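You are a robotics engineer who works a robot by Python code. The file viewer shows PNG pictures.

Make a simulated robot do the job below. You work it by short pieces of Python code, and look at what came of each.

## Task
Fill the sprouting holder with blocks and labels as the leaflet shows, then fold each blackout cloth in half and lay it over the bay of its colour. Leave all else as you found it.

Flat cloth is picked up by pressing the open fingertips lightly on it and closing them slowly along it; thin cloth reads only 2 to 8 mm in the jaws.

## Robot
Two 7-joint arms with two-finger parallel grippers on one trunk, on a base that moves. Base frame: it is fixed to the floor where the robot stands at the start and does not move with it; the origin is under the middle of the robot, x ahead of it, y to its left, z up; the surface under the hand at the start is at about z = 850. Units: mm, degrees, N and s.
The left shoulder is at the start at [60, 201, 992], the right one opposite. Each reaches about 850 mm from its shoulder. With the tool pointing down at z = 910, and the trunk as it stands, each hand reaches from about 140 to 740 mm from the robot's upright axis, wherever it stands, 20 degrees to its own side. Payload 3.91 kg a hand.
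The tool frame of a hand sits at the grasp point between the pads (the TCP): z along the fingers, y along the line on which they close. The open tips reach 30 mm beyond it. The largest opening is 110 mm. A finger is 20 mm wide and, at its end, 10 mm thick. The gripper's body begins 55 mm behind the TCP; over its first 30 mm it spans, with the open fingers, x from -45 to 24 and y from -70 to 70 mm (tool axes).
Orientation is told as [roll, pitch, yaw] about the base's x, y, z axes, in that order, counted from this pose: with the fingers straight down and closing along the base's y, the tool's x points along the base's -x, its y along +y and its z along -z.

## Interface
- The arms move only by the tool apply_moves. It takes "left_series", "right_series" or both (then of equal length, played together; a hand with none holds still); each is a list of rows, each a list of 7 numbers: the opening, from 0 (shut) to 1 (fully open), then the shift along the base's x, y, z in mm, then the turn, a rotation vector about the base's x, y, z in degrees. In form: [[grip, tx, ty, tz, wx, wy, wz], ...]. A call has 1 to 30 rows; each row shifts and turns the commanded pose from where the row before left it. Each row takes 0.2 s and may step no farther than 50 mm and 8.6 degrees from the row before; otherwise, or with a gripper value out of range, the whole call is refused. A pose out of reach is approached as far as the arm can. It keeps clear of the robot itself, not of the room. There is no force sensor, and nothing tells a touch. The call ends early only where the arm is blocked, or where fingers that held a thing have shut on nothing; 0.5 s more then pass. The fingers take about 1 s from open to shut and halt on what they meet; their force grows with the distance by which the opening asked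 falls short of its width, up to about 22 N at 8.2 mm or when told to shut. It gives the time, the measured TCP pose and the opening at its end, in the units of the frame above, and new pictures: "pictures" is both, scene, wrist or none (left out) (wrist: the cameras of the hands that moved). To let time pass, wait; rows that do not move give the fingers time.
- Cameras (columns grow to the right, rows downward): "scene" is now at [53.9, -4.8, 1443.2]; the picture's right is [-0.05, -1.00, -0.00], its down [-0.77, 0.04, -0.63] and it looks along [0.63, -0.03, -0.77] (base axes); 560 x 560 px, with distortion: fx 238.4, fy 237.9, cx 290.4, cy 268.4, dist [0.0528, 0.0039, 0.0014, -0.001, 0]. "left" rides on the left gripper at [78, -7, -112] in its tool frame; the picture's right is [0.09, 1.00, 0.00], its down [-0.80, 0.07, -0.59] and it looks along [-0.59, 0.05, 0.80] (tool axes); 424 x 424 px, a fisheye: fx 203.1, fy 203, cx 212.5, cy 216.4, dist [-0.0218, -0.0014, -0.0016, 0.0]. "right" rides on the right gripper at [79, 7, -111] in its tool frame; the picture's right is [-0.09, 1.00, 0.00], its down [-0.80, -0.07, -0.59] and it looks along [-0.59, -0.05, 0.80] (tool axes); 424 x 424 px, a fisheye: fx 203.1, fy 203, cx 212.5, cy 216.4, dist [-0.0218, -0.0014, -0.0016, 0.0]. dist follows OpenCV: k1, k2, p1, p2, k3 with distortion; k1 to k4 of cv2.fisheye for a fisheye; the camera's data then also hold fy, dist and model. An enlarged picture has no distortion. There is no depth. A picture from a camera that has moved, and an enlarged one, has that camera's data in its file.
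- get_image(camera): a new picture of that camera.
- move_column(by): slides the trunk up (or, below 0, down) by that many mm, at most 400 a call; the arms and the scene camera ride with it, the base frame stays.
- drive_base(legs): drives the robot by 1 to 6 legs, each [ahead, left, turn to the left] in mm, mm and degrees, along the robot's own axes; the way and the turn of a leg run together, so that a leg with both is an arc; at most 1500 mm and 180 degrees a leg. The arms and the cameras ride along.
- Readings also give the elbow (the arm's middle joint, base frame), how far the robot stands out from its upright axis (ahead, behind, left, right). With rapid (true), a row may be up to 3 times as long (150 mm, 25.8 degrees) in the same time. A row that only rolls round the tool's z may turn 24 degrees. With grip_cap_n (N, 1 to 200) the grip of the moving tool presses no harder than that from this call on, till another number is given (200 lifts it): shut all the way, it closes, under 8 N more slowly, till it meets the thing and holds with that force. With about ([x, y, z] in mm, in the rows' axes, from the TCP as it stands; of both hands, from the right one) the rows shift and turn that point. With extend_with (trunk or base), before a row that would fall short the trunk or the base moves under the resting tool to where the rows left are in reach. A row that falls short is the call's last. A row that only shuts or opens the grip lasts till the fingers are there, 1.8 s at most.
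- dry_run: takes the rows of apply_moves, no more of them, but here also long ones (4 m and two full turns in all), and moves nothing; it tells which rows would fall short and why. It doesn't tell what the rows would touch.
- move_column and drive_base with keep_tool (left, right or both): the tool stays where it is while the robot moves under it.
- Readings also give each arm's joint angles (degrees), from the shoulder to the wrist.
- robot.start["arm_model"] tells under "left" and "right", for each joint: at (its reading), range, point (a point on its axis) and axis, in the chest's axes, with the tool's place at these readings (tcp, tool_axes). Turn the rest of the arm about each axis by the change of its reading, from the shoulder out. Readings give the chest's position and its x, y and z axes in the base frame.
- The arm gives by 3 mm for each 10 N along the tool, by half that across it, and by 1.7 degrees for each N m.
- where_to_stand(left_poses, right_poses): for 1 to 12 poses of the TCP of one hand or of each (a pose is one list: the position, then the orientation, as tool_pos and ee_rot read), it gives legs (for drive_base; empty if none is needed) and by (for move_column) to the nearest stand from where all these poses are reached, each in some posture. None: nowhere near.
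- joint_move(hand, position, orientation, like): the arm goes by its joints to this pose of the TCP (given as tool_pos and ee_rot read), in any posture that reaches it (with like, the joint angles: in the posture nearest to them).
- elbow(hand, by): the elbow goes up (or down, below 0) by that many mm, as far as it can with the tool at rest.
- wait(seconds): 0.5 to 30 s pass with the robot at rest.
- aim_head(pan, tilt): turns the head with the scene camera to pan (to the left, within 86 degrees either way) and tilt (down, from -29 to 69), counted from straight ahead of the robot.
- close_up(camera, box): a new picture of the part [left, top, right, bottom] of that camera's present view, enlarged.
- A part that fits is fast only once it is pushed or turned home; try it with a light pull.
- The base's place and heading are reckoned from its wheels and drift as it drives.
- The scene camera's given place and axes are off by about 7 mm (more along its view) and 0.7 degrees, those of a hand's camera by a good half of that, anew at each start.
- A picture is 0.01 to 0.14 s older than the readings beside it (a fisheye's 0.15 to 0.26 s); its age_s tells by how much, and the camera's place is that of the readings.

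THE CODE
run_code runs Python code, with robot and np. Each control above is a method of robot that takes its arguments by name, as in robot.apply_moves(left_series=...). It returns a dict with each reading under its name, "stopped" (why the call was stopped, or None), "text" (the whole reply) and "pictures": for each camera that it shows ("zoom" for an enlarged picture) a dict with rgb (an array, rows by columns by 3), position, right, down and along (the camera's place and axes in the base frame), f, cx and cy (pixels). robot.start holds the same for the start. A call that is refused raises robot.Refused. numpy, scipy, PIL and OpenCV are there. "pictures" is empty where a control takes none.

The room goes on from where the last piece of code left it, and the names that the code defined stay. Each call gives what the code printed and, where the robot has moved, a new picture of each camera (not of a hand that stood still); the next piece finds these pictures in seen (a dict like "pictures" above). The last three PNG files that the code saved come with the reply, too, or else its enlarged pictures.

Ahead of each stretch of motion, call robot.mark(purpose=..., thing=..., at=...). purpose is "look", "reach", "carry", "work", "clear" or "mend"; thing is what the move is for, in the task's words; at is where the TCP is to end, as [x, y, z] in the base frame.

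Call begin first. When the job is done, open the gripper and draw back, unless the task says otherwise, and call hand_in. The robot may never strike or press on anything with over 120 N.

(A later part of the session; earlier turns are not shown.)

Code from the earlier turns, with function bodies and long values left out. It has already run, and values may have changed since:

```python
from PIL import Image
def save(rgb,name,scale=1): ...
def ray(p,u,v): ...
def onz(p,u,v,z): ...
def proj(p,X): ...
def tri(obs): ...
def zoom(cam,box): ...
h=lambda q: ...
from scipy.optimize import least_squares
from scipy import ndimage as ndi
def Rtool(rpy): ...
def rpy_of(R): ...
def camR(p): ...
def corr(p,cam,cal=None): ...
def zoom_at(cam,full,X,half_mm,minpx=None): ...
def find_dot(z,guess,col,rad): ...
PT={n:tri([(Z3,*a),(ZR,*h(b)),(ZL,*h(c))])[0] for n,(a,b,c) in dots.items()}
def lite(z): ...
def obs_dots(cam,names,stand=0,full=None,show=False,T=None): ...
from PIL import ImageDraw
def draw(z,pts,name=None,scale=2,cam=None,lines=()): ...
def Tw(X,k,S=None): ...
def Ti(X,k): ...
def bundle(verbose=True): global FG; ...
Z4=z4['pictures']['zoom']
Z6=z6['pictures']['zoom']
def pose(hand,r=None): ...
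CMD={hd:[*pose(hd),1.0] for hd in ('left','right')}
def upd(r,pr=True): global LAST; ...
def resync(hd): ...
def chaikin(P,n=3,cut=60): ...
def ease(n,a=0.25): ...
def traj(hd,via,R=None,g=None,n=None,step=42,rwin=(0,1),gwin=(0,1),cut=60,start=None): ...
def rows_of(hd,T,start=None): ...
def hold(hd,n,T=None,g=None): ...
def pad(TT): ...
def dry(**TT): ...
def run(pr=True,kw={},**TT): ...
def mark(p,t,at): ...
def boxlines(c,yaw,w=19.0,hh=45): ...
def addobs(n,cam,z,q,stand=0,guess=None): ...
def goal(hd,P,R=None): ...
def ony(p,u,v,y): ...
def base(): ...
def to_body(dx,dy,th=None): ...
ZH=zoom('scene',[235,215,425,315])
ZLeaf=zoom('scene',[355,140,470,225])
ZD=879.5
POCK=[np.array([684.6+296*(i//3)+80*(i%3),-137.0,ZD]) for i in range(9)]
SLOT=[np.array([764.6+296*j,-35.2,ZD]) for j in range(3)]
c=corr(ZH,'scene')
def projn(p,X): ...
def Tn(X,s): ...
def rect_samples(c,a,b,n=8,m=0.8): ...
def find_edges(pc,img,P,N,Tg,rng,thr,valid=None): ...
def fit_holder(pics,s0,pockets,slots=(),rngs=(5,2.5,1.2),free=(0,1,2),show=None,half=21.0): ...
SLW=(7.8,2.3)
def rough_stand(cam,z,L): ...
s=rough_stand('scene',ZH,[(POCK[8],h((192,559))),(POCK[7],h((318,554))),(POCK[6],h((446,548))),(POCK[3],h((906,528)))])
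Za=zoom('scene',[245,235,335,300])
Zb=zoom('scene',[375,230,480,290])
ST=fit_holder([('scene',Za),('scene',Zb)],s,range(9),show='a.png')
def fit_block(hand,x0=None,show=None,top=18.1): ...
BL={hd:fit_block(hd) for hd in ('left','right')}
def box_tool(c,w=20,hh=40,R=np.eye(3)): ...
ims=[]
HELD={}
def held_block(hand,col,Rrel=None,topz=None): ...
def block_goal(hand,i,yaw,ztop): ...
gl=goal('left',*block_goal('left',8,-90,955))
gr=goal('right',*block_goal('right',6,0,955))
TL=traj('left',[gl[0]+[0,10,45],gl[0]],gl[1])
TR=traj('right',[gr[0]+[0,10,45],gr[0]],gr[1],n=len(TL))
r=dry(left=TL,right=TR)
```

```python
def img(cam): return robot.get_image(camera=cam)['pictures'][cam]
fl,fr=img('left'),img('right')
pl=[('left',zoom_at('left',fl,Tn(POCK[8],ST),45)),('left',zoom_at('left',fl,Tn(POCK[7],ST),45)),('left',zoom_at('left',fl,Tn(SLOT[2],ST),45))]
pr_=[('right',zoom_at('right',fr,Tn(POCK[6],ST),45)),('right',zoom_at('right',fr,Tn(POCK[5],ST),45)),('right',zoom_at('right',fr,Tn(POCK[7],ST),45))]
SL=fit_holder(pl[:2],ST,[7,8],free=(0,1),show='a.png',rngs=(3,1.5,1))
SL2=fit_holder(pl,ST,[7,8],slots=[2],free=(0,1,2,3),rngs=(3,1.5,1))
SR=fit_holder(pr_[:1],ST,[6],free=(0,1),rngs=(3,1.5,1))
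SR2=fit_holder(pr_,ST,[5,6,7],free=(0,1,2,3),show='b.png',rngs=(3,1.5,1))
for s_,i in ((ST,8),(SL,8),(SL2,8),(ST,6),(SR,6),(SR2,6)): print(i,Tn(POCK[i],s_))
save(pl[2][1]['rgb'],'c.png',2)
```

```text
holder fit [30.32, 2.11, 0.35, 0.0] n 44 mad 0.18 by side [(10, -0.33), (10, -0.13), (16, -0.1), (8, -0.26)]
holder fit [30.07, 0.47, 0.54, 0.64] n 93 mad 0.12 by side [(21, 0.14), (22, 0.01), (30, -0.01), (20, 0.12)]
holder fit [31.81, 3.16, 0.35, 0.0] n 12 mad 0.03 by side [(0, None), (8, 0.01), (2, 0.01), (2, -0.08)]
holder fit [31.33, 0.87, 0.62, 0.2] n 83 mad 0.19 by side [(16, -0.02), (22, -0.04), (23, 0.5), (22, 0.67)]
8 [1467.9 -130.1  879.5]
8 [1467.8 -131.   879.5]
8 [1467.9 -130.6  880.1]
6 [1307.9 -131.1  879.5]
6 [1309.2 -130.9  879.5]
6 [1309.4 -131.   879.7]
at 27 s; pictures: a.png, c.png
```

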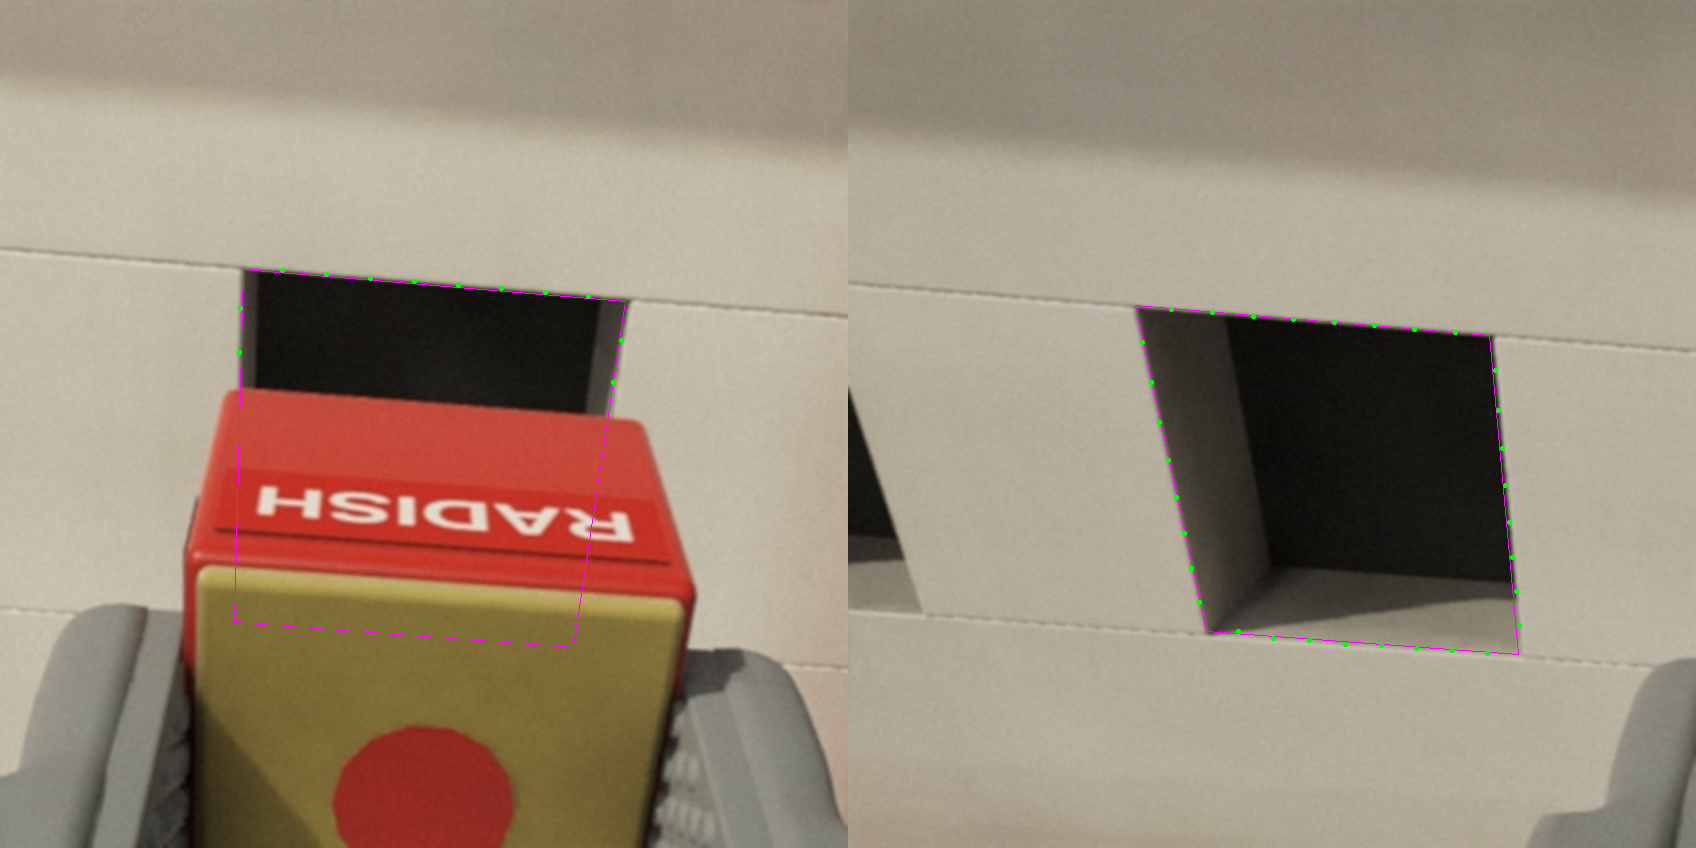

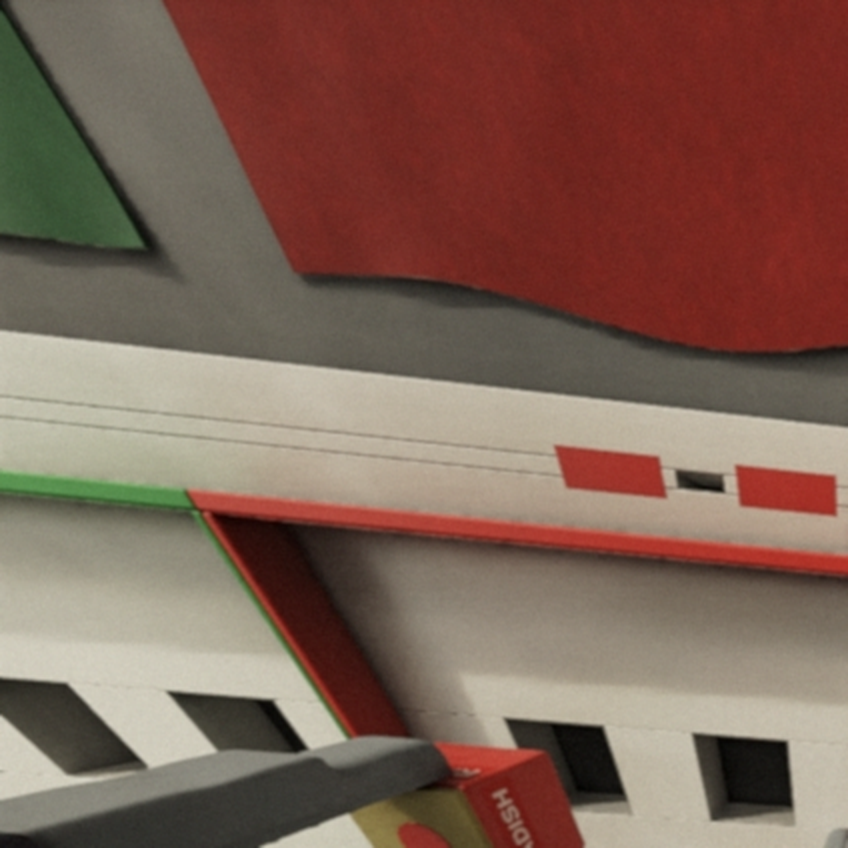

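```python
def block_goal(hand,i,yaw,ztop,s=None):
    s=ST if s is None else s
    H=HELD[hand]; Rb=Rtool([0,0,yaw+ST[2]]); R=Rb@H['R'].T; X=Tn(POCK[i],s); X[2]=ztop
    return X-R@H['c'],R
gl=goal('left',*block_goal('left',8,-90,912,SL)); gr=goal('right',*block_goal('right',6,0,912,SR))
mark('carry','radish blocks',gl[0])
run(left=traj('left',[gl[0]+[0,0,25],gl[0]],gl[1],n=5),right=traj('right',[gr[0]+[0,0,25],gr[0]],gr[1],n=5))
def block_now(hand): P,R=pose(hand); return P+R@HELD[hand]['c']
for hd,i,s_ in (('left',8,SL),('right',6,SR)): 
    held_block(hd,'R'); print(hd,block_now(hd)-Tn(POCK[i],s_))
```

```text
t 28.6 stopped None base [1412.3, 504.0, -89.9] chest [1411.7, 497.1, 1111.6]
  left [1467.5, -130.6, 929.9] [0.4, 0.0, -89.7] w 39.0 q [-16.6, 68.2, -5.5, 51.1, -16.0, 66.7, 21.9] elb [1571.0, 139.0, 1261.0]
  right [1310.5, -130.6, 929.5] [0.1, 0.0, 0.7] w 39.0 q [-5.9, 65.4, 10.2, 54.6, -31.6, 67.6, -66.2] elb [1191.0, 136.0, 1255.0]
  err left [-0.5  0.2 -0. ] [ 0.  -0.2 -0.1]
  err right [ 1.1  0.8 -0.4] [0.1 0.  0.2]
left block in tool [-0.49, 0.13, 18.1] was [-0.54, 0.12, 18.1]
left [-0.  -0.1 32.3]
right block in tool [1.3, 0.43, 17.9] was [1.27, 0.27, 17.9]
right [-0.1  0.7 32.1]
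at 29 s; pictures: scene, right, left, 163_zoom.png, 165_zoom.png
```

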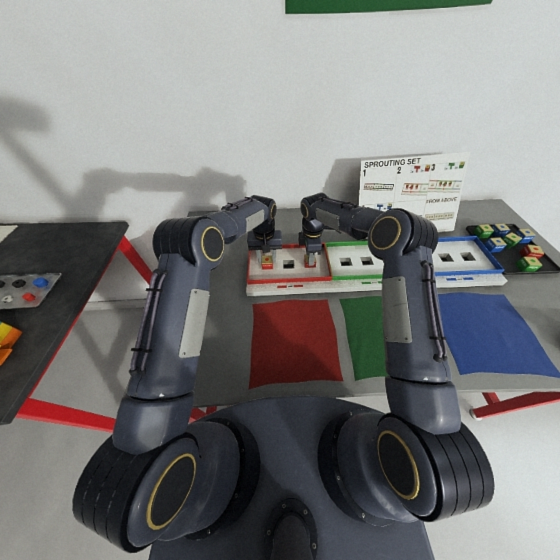

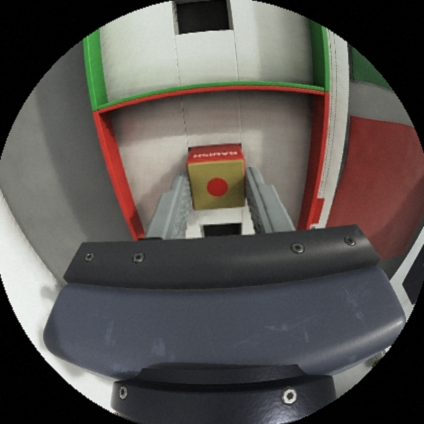

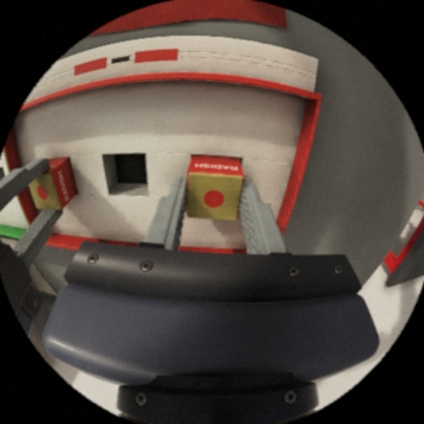

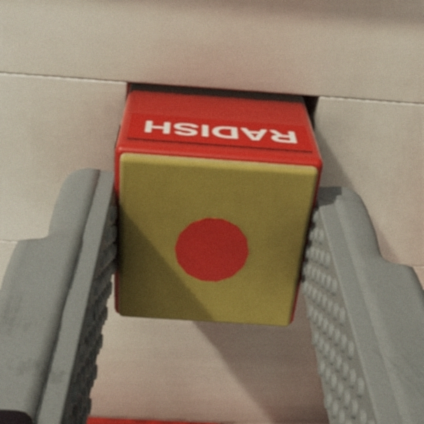

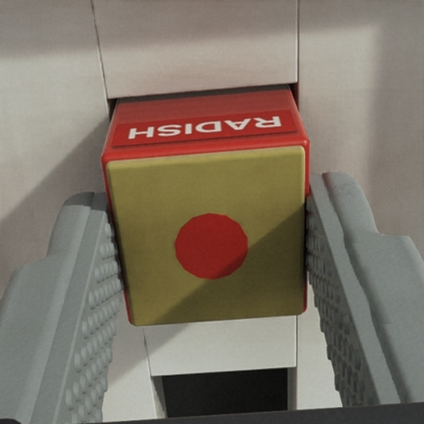

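```python
gl=goal('left',*block_goal('left',8,-90,892.3,SL)); gr=goal('right',*block_goal('right',6,0,892.3,SR))
mark('work','radish blocks',gl[0])
run(left=traj('left',gl[0],None,n=3),right=traj('right',gr[0],None,n=3))
for hd,i,s_ in (('left',8,SL),('right',6,SR)): 
    held_block(hd,'R'); print(hd,block_now(hd)-Tn(POCK[i],s_))
```

```text
t 29.5 stopped None base [1412.3, 504.0, -90.0] chest [1411.8, 498.0, 1112.0]
  left [1467.7, -130.6, 914.2] [0.2, 0.0, -89.7] w 39.0 q [-16.0, 69.7, -5.6, 51.1, -16.0, 65.0, 21.8] elb [1570.0, 135.0, 1252.0]
  right [1310.1, -131.2, 913.6] [0.0, 0.0, 0.7] w 39.0 q [-5.4, 67.0, 9.9, 54.4, -31.9, 66.1, -66.2] elb [1192.0, 131.0, 1246.0]
  err left [-0.4  0.1  3.8] [ 0.   0.  -0.1]
  err right [0.6 1.  3. ] [0.  0.  0.2]
left block in tool [-0.43, 0.17, 18.1] was [-0.49, 0.13, 18.1]
left [ 0.2 -0.1 16.6]
right block in tool [1.48, 0.42, 17.9] was [1.3, 0.43, 17.9]
right [-0.6  0.1 16.2]
at 29 s; pictures: scene, right, left, 169_zoom.png, 171_zoom.png
```

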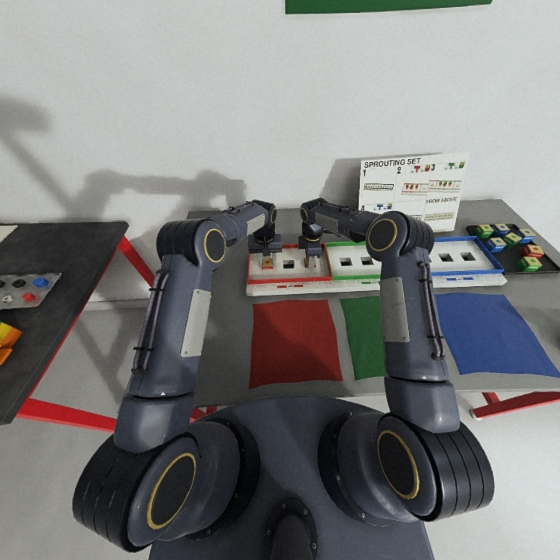

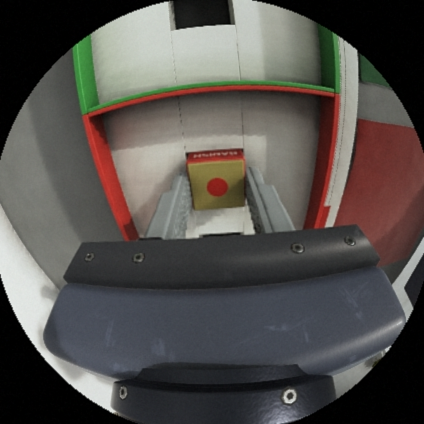

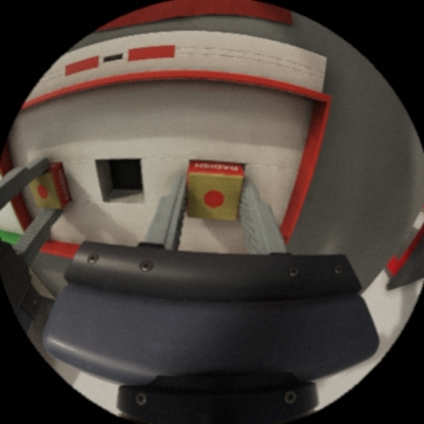

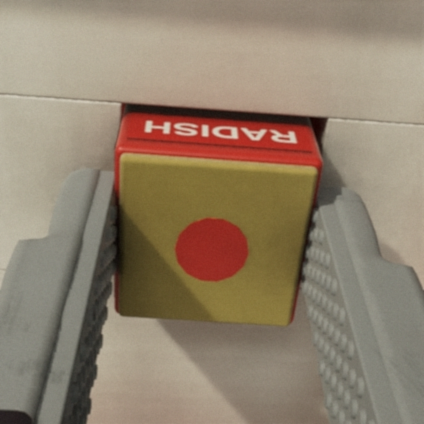

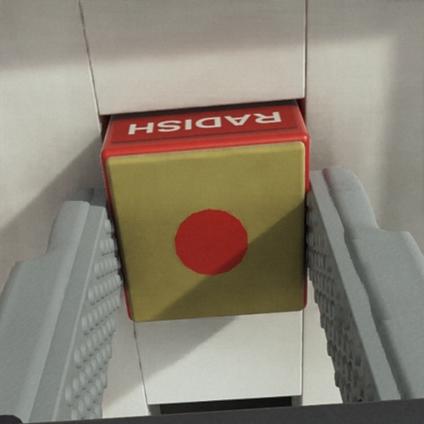

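```python
pc=corr(pl[1][1],'left'); top=onz(pc,*h((1208-848,632)),879.5); print(top)
for z in (858,856,855,854,852,850): print(z,onz(pc,*h((1272-848,567)),z))
mark('work','radish blocks',CMD['left'][0]+[0,0,6])
run(left=traj('left',CMD['left'][0]+[0,0,6],n=2),right=traj('right',CMD['right'][0]+[0,0,5.5],n=2))
for hd,i,s_ in (('left',8,SL),('right',6,SR)): 
    held_block(hd,'R'); print(hd,block_now(hd)-Tn(POCK[i],s_))
```

```text
[1367.1 -152.7  879.5]
858 [1368.4 -152.1  858. ]
856 [1367.6 -152.9  856. ]
855 [1367.2 -153.4  855. ]
854 [1366.8 -153.8  854. ]
852 [1366.  -154.7  852. ]
850 [1365.1 -155.6  850. ]
t 30.3 stopped None base [1412.3, 504.0, -90.0] chest [1411.7, 497.1, 1111.6]
  left [1467.5, -129.9, 916.1] [0.4, 0.0, -89.7] w 39.0 q [-16.3, 69.2, -5.7, 51.6, -16.0, 65.1, 22.0] elb [1570.0, 137.0, 1255.0]
  right [1310.5, -132.1, 916.2] [0.0, 0.0, 0.7] w 39.0 q [-5.6, 66.8, 9.9, 54.2, -31.8, 66.5, -66.2] elb [1192.0, 132.0, 1247.0]
  err left [-0.6  0.8 -0.3] [ 0.  -0.2 -0.1]
  err right [1.  0.1 0.1] [0.  0.  0.2]
left block in tool [-0.57, 0.14, 18.1] was [-0.43, 0.17, 18.1]
left [ 0.   0.5 18.5]
right block in tool [1.52, 0.1, 17.9] was [1.48, 0.42, 17.9]
right [-0.3 -1.1 18.8]
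at 30 s; pictures: scene, 175_zoom.png, 177_zoom.png
```

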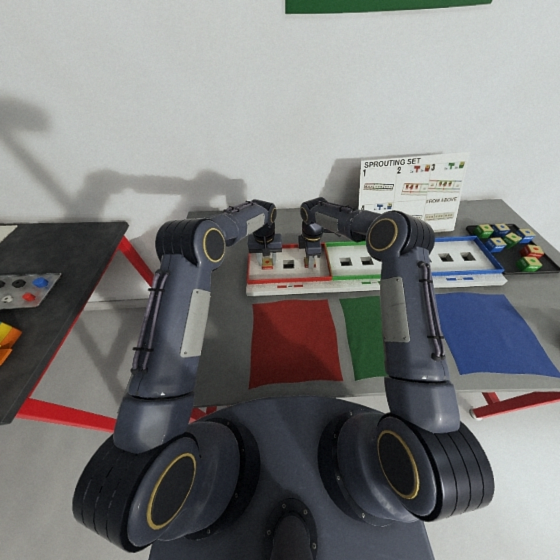

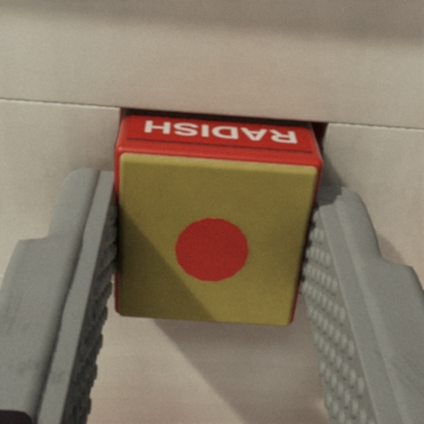

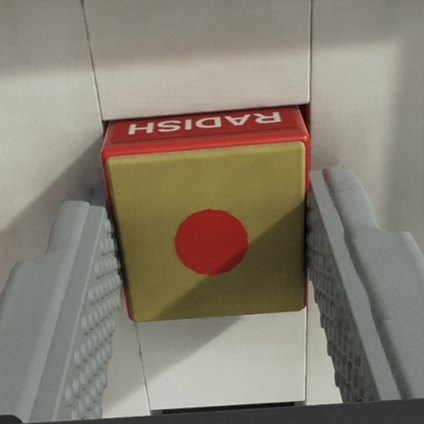

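```python
mark('work','radish blocks',CMD['left'][0]-[0,0,2])
run(left=traj('left',CMD['left'][0]+[0,0,-11],n=3),right=traj('right',CMD['right'][0]+[0,0,-4],n=3))
held_block('left','R'); print(block_now('left')-Tn(POCK[8],SL))
run(left=traj('left',CMD['left'][0]+[0,0,11],n=3))
held_block('left','R'); print(block_now('left')-Tn(POCK[8],SL))
```

```text
t 31.1 stopped None base [1412.3, 504.0, -89.9] chest [1411.8, 498.9, 1112.0]
  left [1467.7, -130.3, 914.1] [0.2, 0.0, -89.7] w 39.0 q [-16.0, 69.9, -5.6, 50.8, -15.9, 65.2, 21.7] elb [1570.0, 135.0, 1251.0]
  right [1310.2, -131.0, 913.7] [0.0, 0.0, 0.7] w 39.0 q [-5.5, 67.2, 9.9, 54.0, -31.9, 66.3, -66.3] elb [1193.0, 131.0, 1245.0]
  err left [-0.4  0.4  8.7] [ 0.   0.  -0.1]
  err right [0.7 1.2 1.6] [0.  0.  0.2]
left block in tool [-0.62, -0.02, 18.1] was [-0.57, 0.14, 18.1]
[-0.   0.  16.5]
t 32.1 stopped None base [1412.3, 504.0, -90.0] chest [1411.7, 497.4, 1111.5]
  left [1467.6, -130.8, 916.0] [0.4, 0.1, -89.7] w 39.0 q [-16.2, 69.5, -5.7, 51.0, -15.9, 65.5, 21.9] elb [1570.0, 136.0, 1253.0]
  right [1310.6, -131.8, 913.6] [0.1, 0.0, 0.7] w 39.0 q [-5.5, 67.1, 9.9, 54.1, -31.8, 66.3, -66.3] elb [1192.0, 131.0, 1246.0]
  err left [-0.5 -0.1 -0.4] [ 0.1 -0.2 -0.1]
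left block in tool [-0.45, 0.21, 18.1] was [-0.62, -0.02, 18.1]
[ 0.2 -0.3 18.4]
at 32 s; pictures: scene, 181_zoom.png, 184_zoom.png
```

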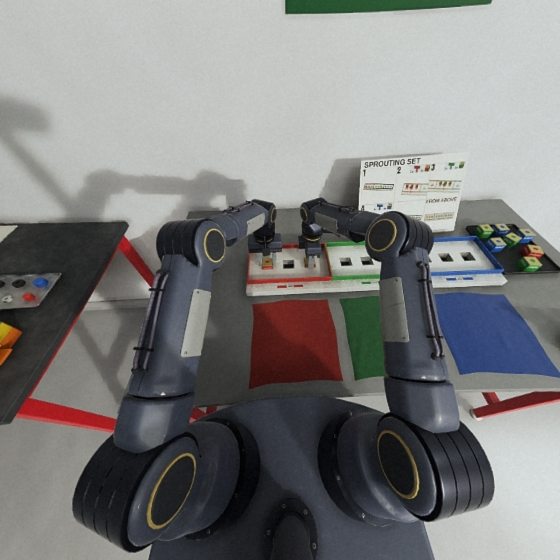

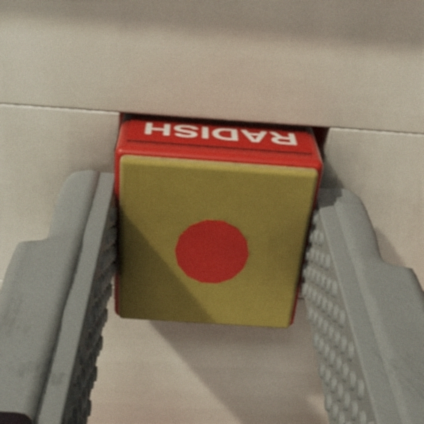

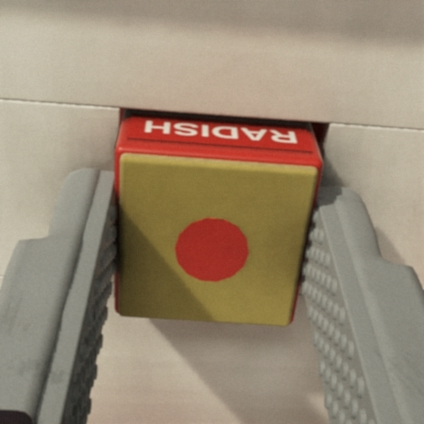

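```python
mark('clear','radish blocks',CMD['left'][0]+[0,0,100])
run(pr=False,left=traj('left',CMD['left'][0]+[0,0,-2.5],n=1),right=hold('right',1))
run(pr=False,left=hold('left',1,g=0.5),right=hold('right',1,g=0.5))
def rel(a,l,z,b=None):
    b=base() if b is None else b; t=np.radians(b[2]); return np.array([b[0]+np.cos(t)*a-np.sin(t)*l,b[1]+np.sin(t)*a+np.cos(t)*l,z])
TL=traj('left',[CMD['left'][0]+[0,0,75],rel(420,150,1030)],Rtool([0,0,-150]),g=0.35,rwin=(0.25,1),gwin=(0.4,1),cut=40)
TR=traj('right',[CMD['right'][0]+[0,0,75],rel(540,-240,1020)],Rtool([0,0,-15]),rwin=(0.3,1),n=len(TL),cut=40)
run(left=TL,right=TR)
save(Z4['rgb'],'a.png',2); save(Z6['rgb'],'b.png',2.5)
Zc=zoom('scene',[245,235,335,300]); save(Zc['rgb'],'c.png',1.5)
```

```text
t 36.3 stopped None base [1412.3, 504.0, -90.0] chest [1411.6, 498.2, 1111.6]
  left [1560.9, 84.7, 1030.6] [0.2, -0.3, -149.8] w 38.2 q [-10.0, 23.3, 5.5, 109.3, -26.3, 55.5, -28.1] elb [1698.0, 308.0, 1411.0]
  right [1172.5, -35.6, 1020.1] [0.0, 0.0, -14.8] w 55.0 q [4.2, 36.8, 7.4, 82.4, -27.3, 64.3, -60.9] elb [1103.0, 240.0, 1361.0]
  err left [-1.4  0.7  0.6] [-0.3  0.2  0.2]
  err right [0.2 0.4 0.1] [-0.  -0.   0.2]
at 36 s; pictures: scene, right, left, a.png, b.png, c.png
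```

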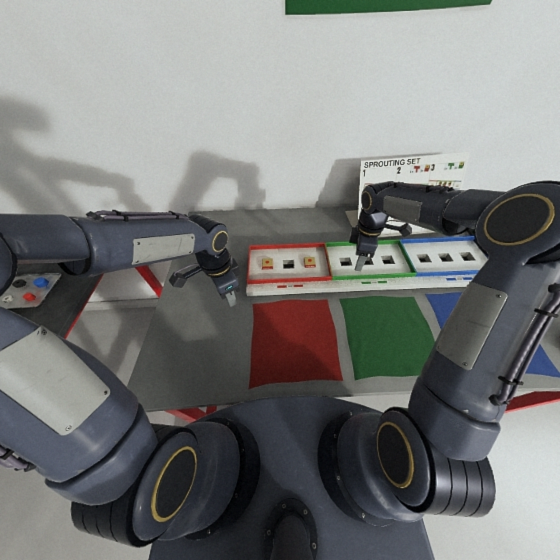

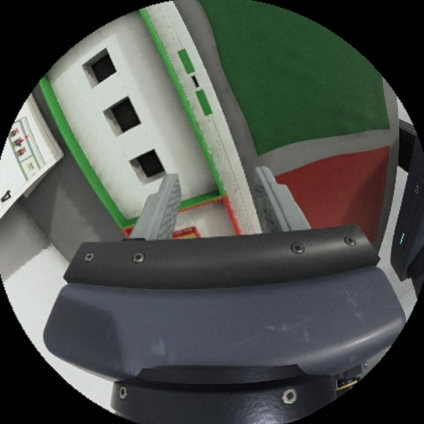

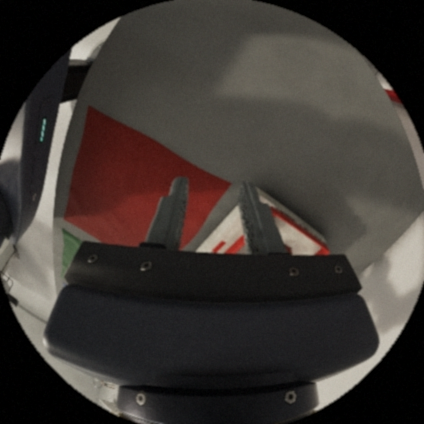

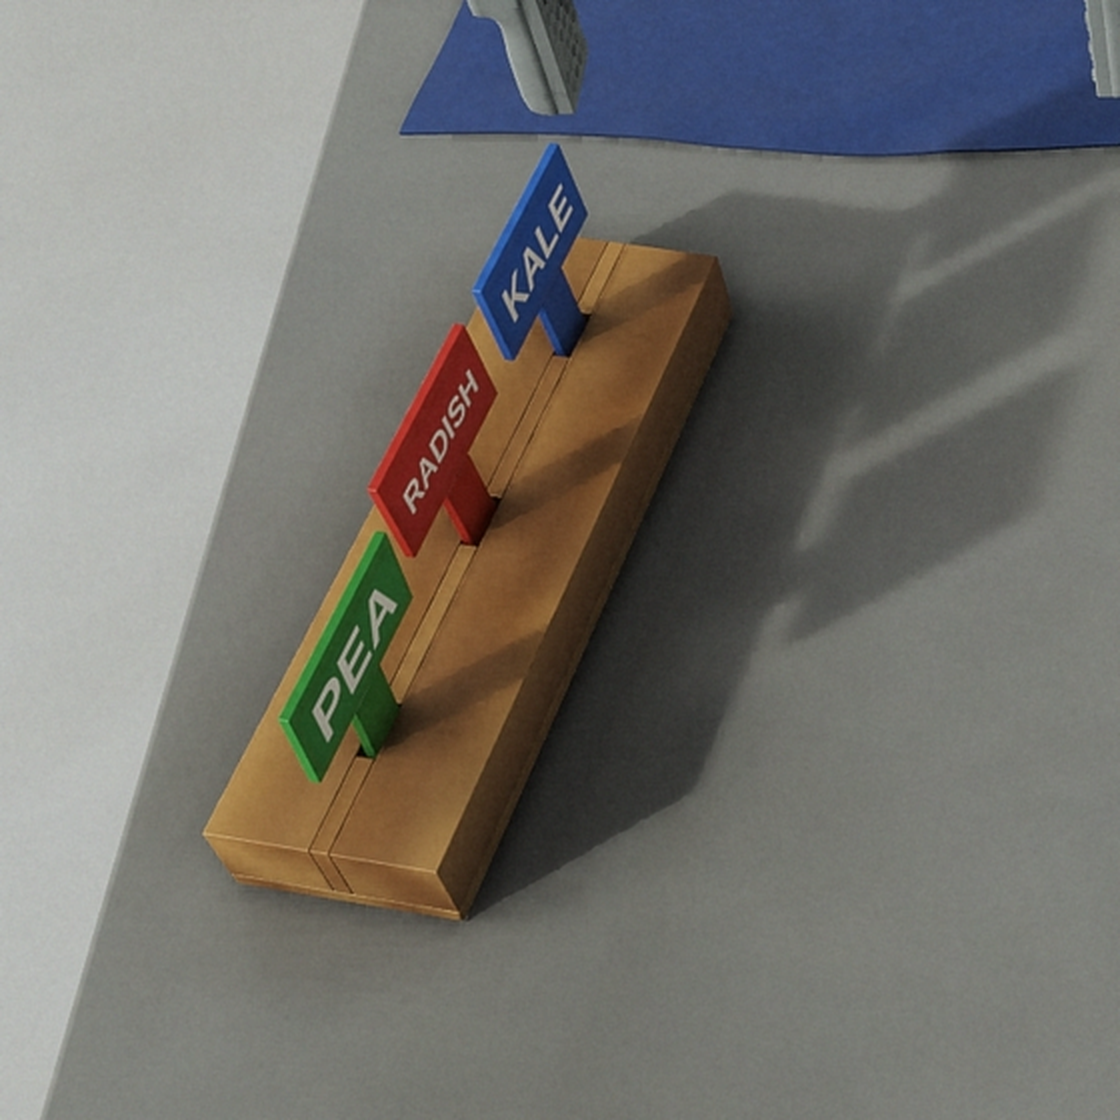

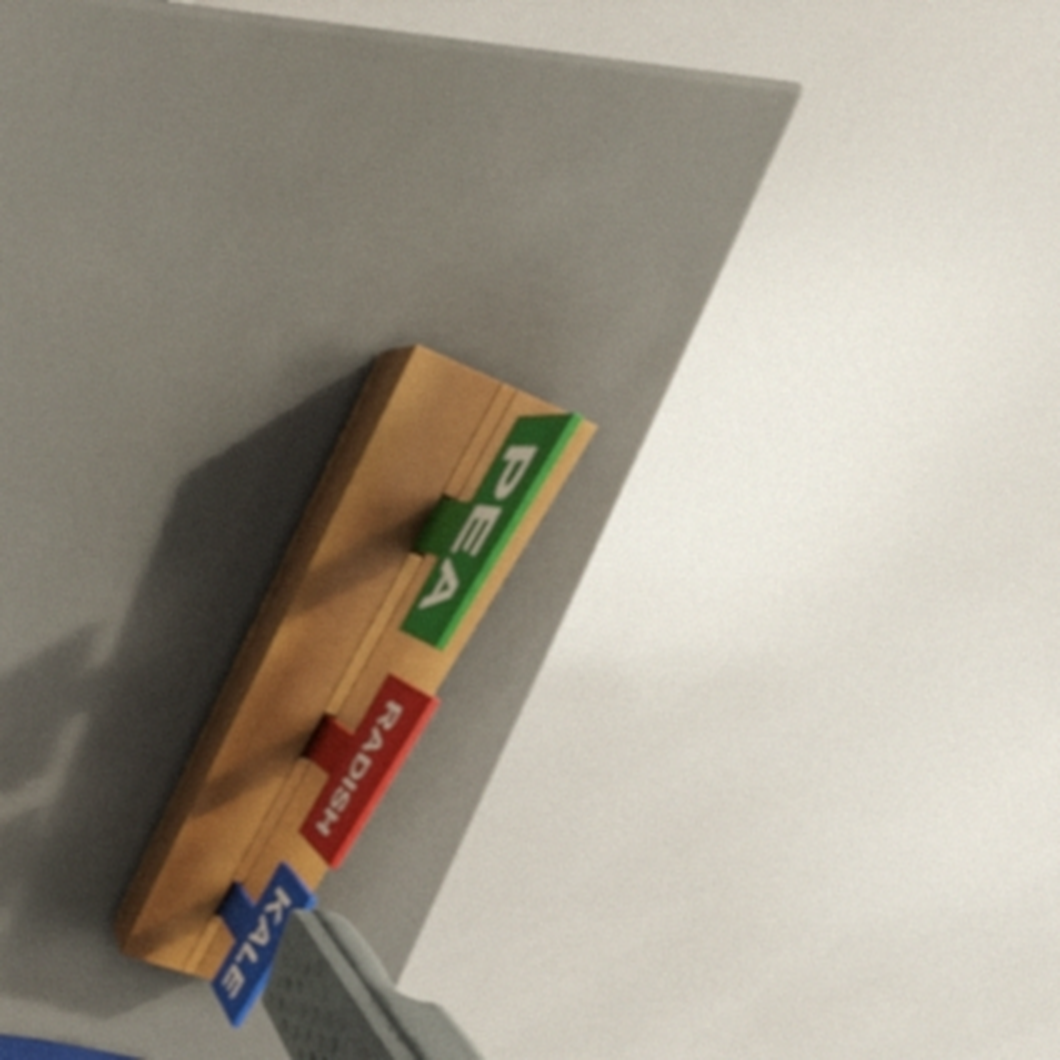

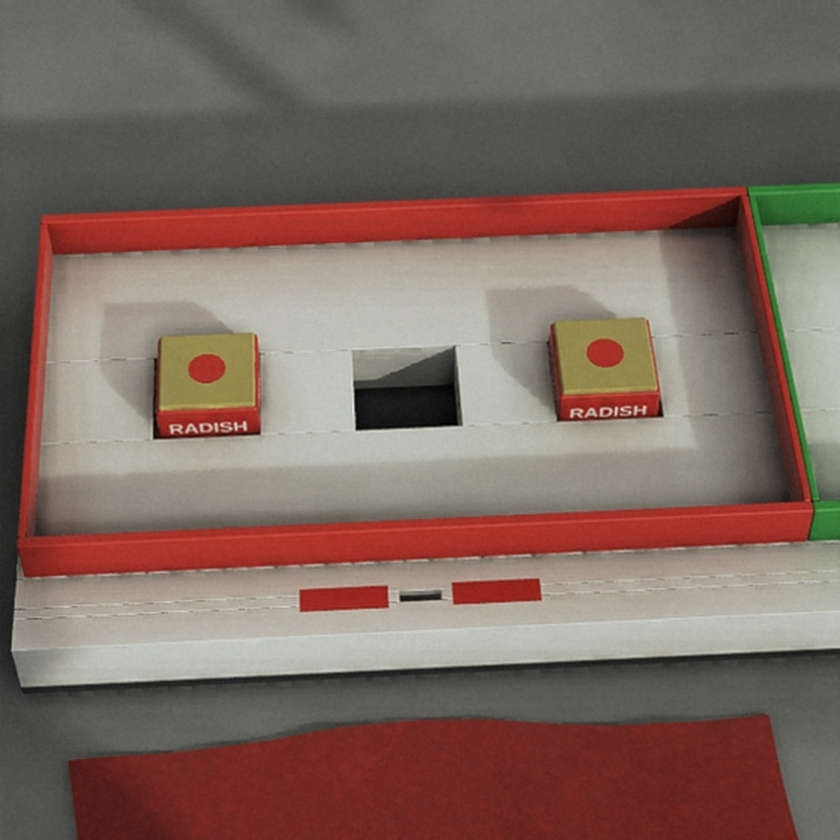

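```python
c4=corr(Z4,'scene');c6=corr(Z6,'left'); h25=lambda q:((q[0]+.5)/2.5-.5,(q[1]+.5)/2.5-.5)
LAB={}
for n,a,b_ in [('G',[(283,718),(381,533),(318,780),(412,593)],[(578,414),(443,647),(518,417),(402,629)]),('R',[(372,488),(459,324),(412,556),(496,392)],[(436,698),(333,866),(393,676),(299,832)]),('B',[(476,290),(555,144),(511,360),(588,212)],[(313,900),(237,1024),(283,863),(210,987)]),('stand',[(203,832),(438,871),(717,257)],[(597,427),(417,345),(129,953)])]:
    X=np.array([tri([(c4,*h(p)),(c6,*h25(q))])[0] for p,q in zip(a,b_)]); d=X[1]-X[0]
    print(n,X.tolist().__repr__() if 0 else np.round(X,1).tolist(),'len',np.linalg.norm(d).round(1),'yaw',np.degrees(np.arctan2(d[1],d[0])).round(1)); LAB[n]=(X[0]+X[1])/2
print(LAB)
# dry-run the next picks as seen from the planned stand (world 690,500,-90)
bn=np.array([690,500,-90.])
def as_here(X,bn): 
    a,l=to_body(X[0]-bn[0],X[1]-bn[1],bn[2]); return rel(a,l,X[2])
TL=traj('left',[as_here(LAB['R']+[0,0,70],bn),as_here(LAB['R']+[0,0,15],bn)],Rtool([0,0,-195]))
TR=traj('right',[as_here([330,60,1030],bn)],n=len(TL))
dry(left=TL,right=TR)
TR=traj('right',[as_here([444,-146,975],bn),as_here([444,-146,913],bn)])
dry(right=TR)
```

```text
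G [[386.0, 234.5, 924.0], [437.3, 222.9, 924.3], [386.4, 235.3, 896.0], [437.6, 222.7, 898.5]] len 52.7 yaw -12.8
R [[450.3, 226.8, 924.7], [501.7, 214.9, 924.9], [451.0, 226.2, 895.7], [502.2, 213.0, 896.8]] len 52.8 yaw -13.0
B [[514.5, 213.2, 923.3], [560.9, 198.9, 929.0], [514.4, 211.6, 895.2], [566.9, 198.7, 895.6]] len 48.8 yaw -17.1
stand [[385.8, 269.3, 875.4], [372.5, 211.0, 875.7], [564.0, 167.6, 878.6]] len 59.8 yaw -102.8
{'G': array([411.6, 228.7, 924.1]), 'R': array([476. , 220.8, 924.8]), 'B': array([537.7, 206. , 926.2]), 'stand': array([379.2, 240.1, 875.5])}
dry 13 rows: every row is in reach
dry 5 rows: every row is in reach
at 36 s; pictures: scene
```

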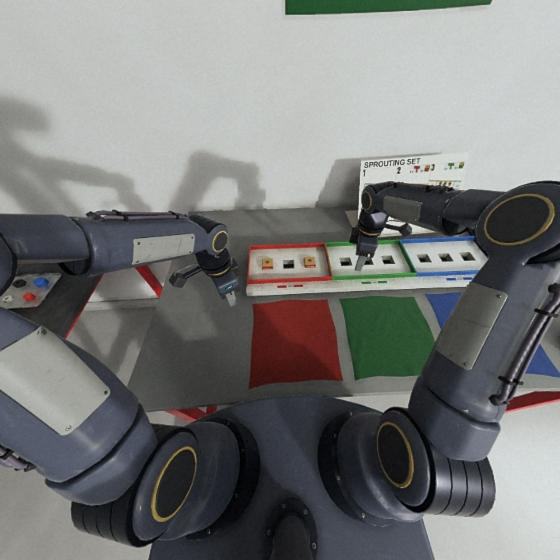

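```python
fl,fr=img('left'),img('right')
Image.fromarray(np.hstack([np.array(Image.fromarray(fl['rgb']).resize((848,848),Image.BICUBIC)),np.array(Image.fromarray((fr['rgb'])).resize((848,848),Image.BICUBIC))])).point(lambda v:int(255*(v/255)**0.6)).save('a.png')
X,r=tri([(corr(fl,'left'),43,130),(corr(fr,'right'),402,240)]); print(X,r)
```

```text
[1472.   318.6  908.4] [array([-1.2,  0.2]), array([-0.7, -0.1])]
at 36 s; pictures: a.png
```

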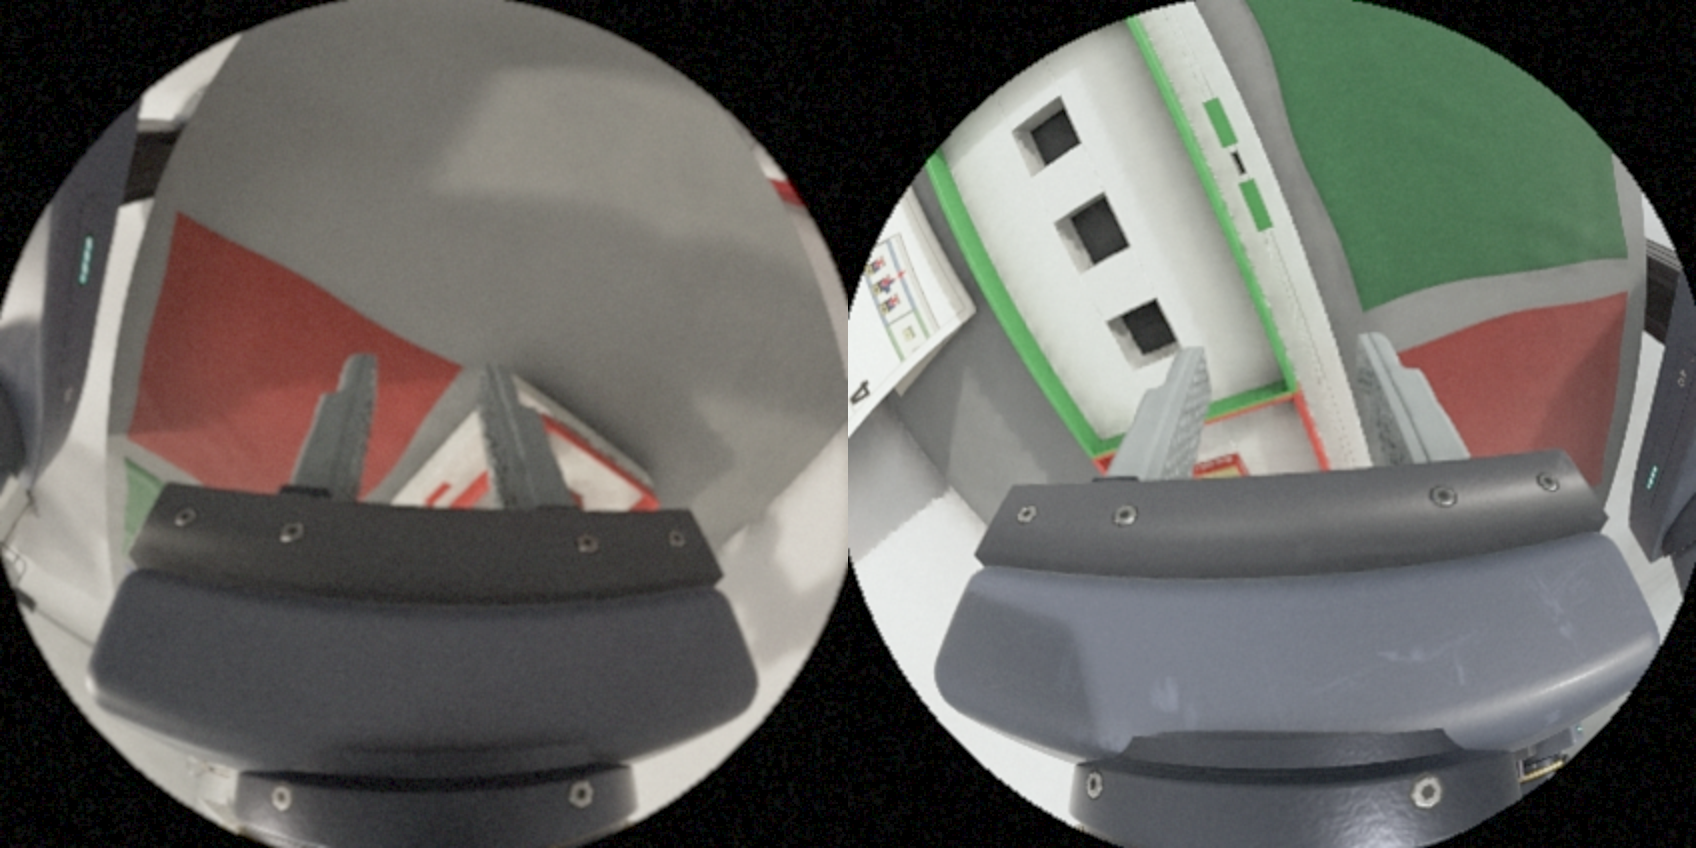

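```python
def Tinv(X,s):
    c,sn=np.cos(np.radians(s[2])),np.sin(np.radians(s[2])); x,y=X[0]-800-s[0],X[1]-s[1]
    return np.array([c*x+sn*y+800,-sn*x+c*y,X[2]-s[3]])
def where():
    b=base(); w=Tinv([b[0],b[1],0],ST); return np.array([w[0],w[1],b[2]-ST[2]])
def drive_to(x,y,th=-90,turn=True):
    w=where(); dth=th-w[2] if turn else 0
    a,l=to_body(x-w[0],y-w[1],w[2]+dth/2)
    r=upd(robot.drive_base(legs=[[float(a),float(l),float(dth)]]))
    for hd in CMD: resync(hd)
    print('world',where()); return r
print(where())
mark('reach','radish block',Tn([460,-30,1020],ST))
drive_to(700,510)
```

```text
[1384.9  497.5  -90.4]
t 40.5 stopped None base [703.3, 523.1, -91.7] chest [700.2, 519.2, 1111.6]
  left [839.3, 102.0, 1030.7] [0.2, -0.3, -151.2] w 38.2 q [-10.0, 23.3, 5.4, 109.3, -26.3, 55.5, -28.0] elb [981.0, 322.0, 1411.0]
  right [448.1, -8.6, 1020.2] [0.0, 0.0, -16.2] w 55.0 q [4.2, 36.8, 7.4, 82.4, -27.3, 64.4, -60.9] elb [385.0, 268.0, 1361.0]
world [676.  520.9 -92.1]
at 40 s; pictures: scene, right, left
```

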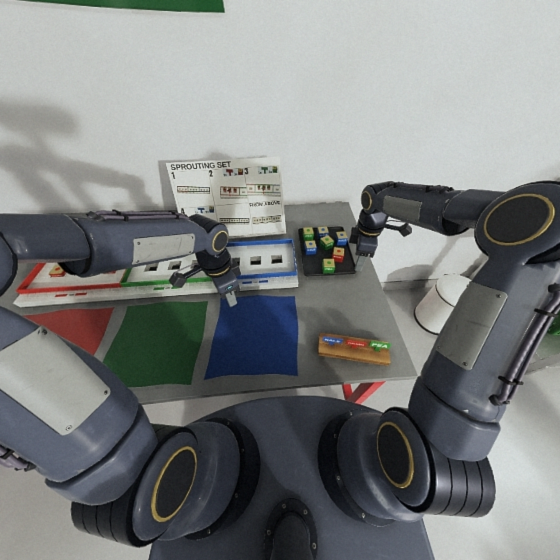

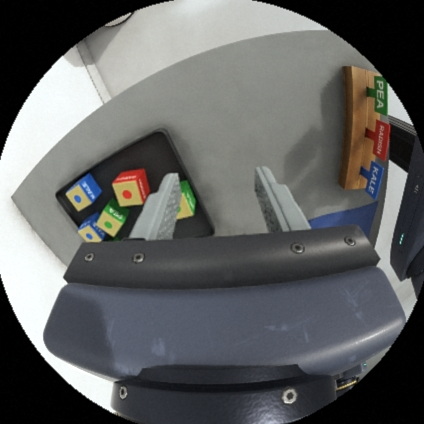

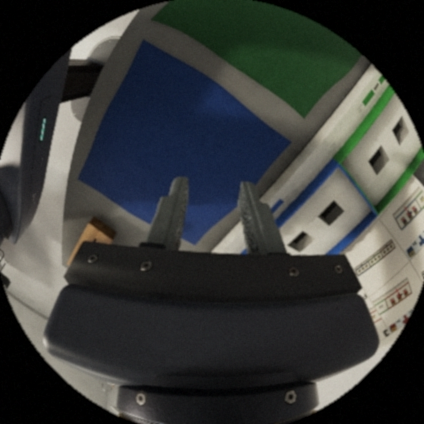

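```python
FILLED={6,8}
def localize(bays=(0,1,2),show='a.png',search=36):
    global ST
    full=img('scene'); pics=[]; pk_=[]
    for j in bays:
        c=proj(corr(full,'scene'),Tn(POCK[3*j+1],ST))
        e=[i for i in range(3*j,3*j+3) if i not in FILLED]
        if 30<c[0]<530 and e: pics.append(('scene',zoom_at('scene',full,Tn(POCK[3*j+1],ST),150))); pk_+=e
    M=[rect_samples(POCK[i],21,21,n=5) for i in pk_]; P,N=[np.concatenate([m[i] for m in M]) for i in range(2)]
    best=(-1e9,None); ims=[(corr(z,c),ndi.gaussian_filter(z['rgb'].astype(float).min(2),1.5)) for c,z in pics]
    for dx in np.arange(-search,search+1,2.):
        for dy in np.arange(-search,search+1,2.):
            s=ST+[dx,dy,0,0]; sc=0
            for pc,im in ims:
                a=projn(pc,Tn(P+3*N,s)); b=projn(pc,Tn(P-3*N,s)); ok=(a.min(1)>1)&(a.max(1)<im.shape[0]-2)&(b.min(1)>1)&(b.max(1)<im.shape[0]-2)
                a=a[ok].round().astype(int); b=b[ok].round().astype(int); sc+=np.clip(im[a[:,1],a[:,0]]-im[b[:,1],b[:,0]],-60,60).sum()
            if sc>best[0]: best=(sc,s)
    ST=fit_holder(pics,best[1],pk_,show=show); print('world',where()); return full
full=localize(bays=(0,1))
def tray_dots(cam,full,names,s=None):
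    s=ST if s is None else s; out={}
    for n in names:
        X=Tn(PT[n],s); z=zoom_at(cam,full,X,30); zc=corr(z,cam); g=proj(zc,X)
        a=np.linalg.norm(proj(zc,X+[7,0,0])-g); b=np.linalg.norm(proj(zc,X+[0,7,0])-g)
        d=find_dot(z,g,n[0],np.sqrt(a*b))
        if d is not None: out[n]=onz(zc,*d,895.0); print(cam,n,out[n],'vs map',out[n]-X)
    return out
tray_dots('scene',full,['R2','B1','G1','G2','B2','G3','B3']); tray_dots('right',img('right'),['R2','B1'])
ZLs=zoom('scene',[312,315,398,380]); save(ZLs['rgb'],'b.png',2)
ZLr=zoom('right',[335,60,400,200]); save(ZLr['rgb'],'c.png',2)
```

```text
holder fit [20.33, 1.37, 0.38, 0.0] n 141 mad 0.23 by side [(37, -0.31), (40, -0.32), (32, -0.18), (32, -0.13)]
world [686.4 522.5 -92.1]
scene R2 [ 465.8 -146.9  895. ] vs map [0.3 0.9 0.1]
scene B1 [ 435.4 -236.   895. ] vs map [0.4 1.1 0.3]
scene G1 [513.6 -91.4 895. ] vs map [0.2 0.9 0.1]
scene G2 [ 500.2 -213.9  895. ] vs map [0.4 1.5 0.9]
scene B2 [ 506.6 -273.3  895. ] vs map [0.4 1.4 0.5]
scene G3 [ 568.5 -273.4  895. ] vs map [0.4 1.4 0.7]
scene B3 [ 568.6 -193.5  895. ] vs map [0.2 1.2 0.6]
right R2 [ 464.7 -147.5  895. ] vs map [-0.8  0.3  0.1]
right B1 [ 434.2 -236.1  895. ] vs map [-0.8  1.   0.3]
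at 40 s; pictures: a.png, b.png, c.png
```

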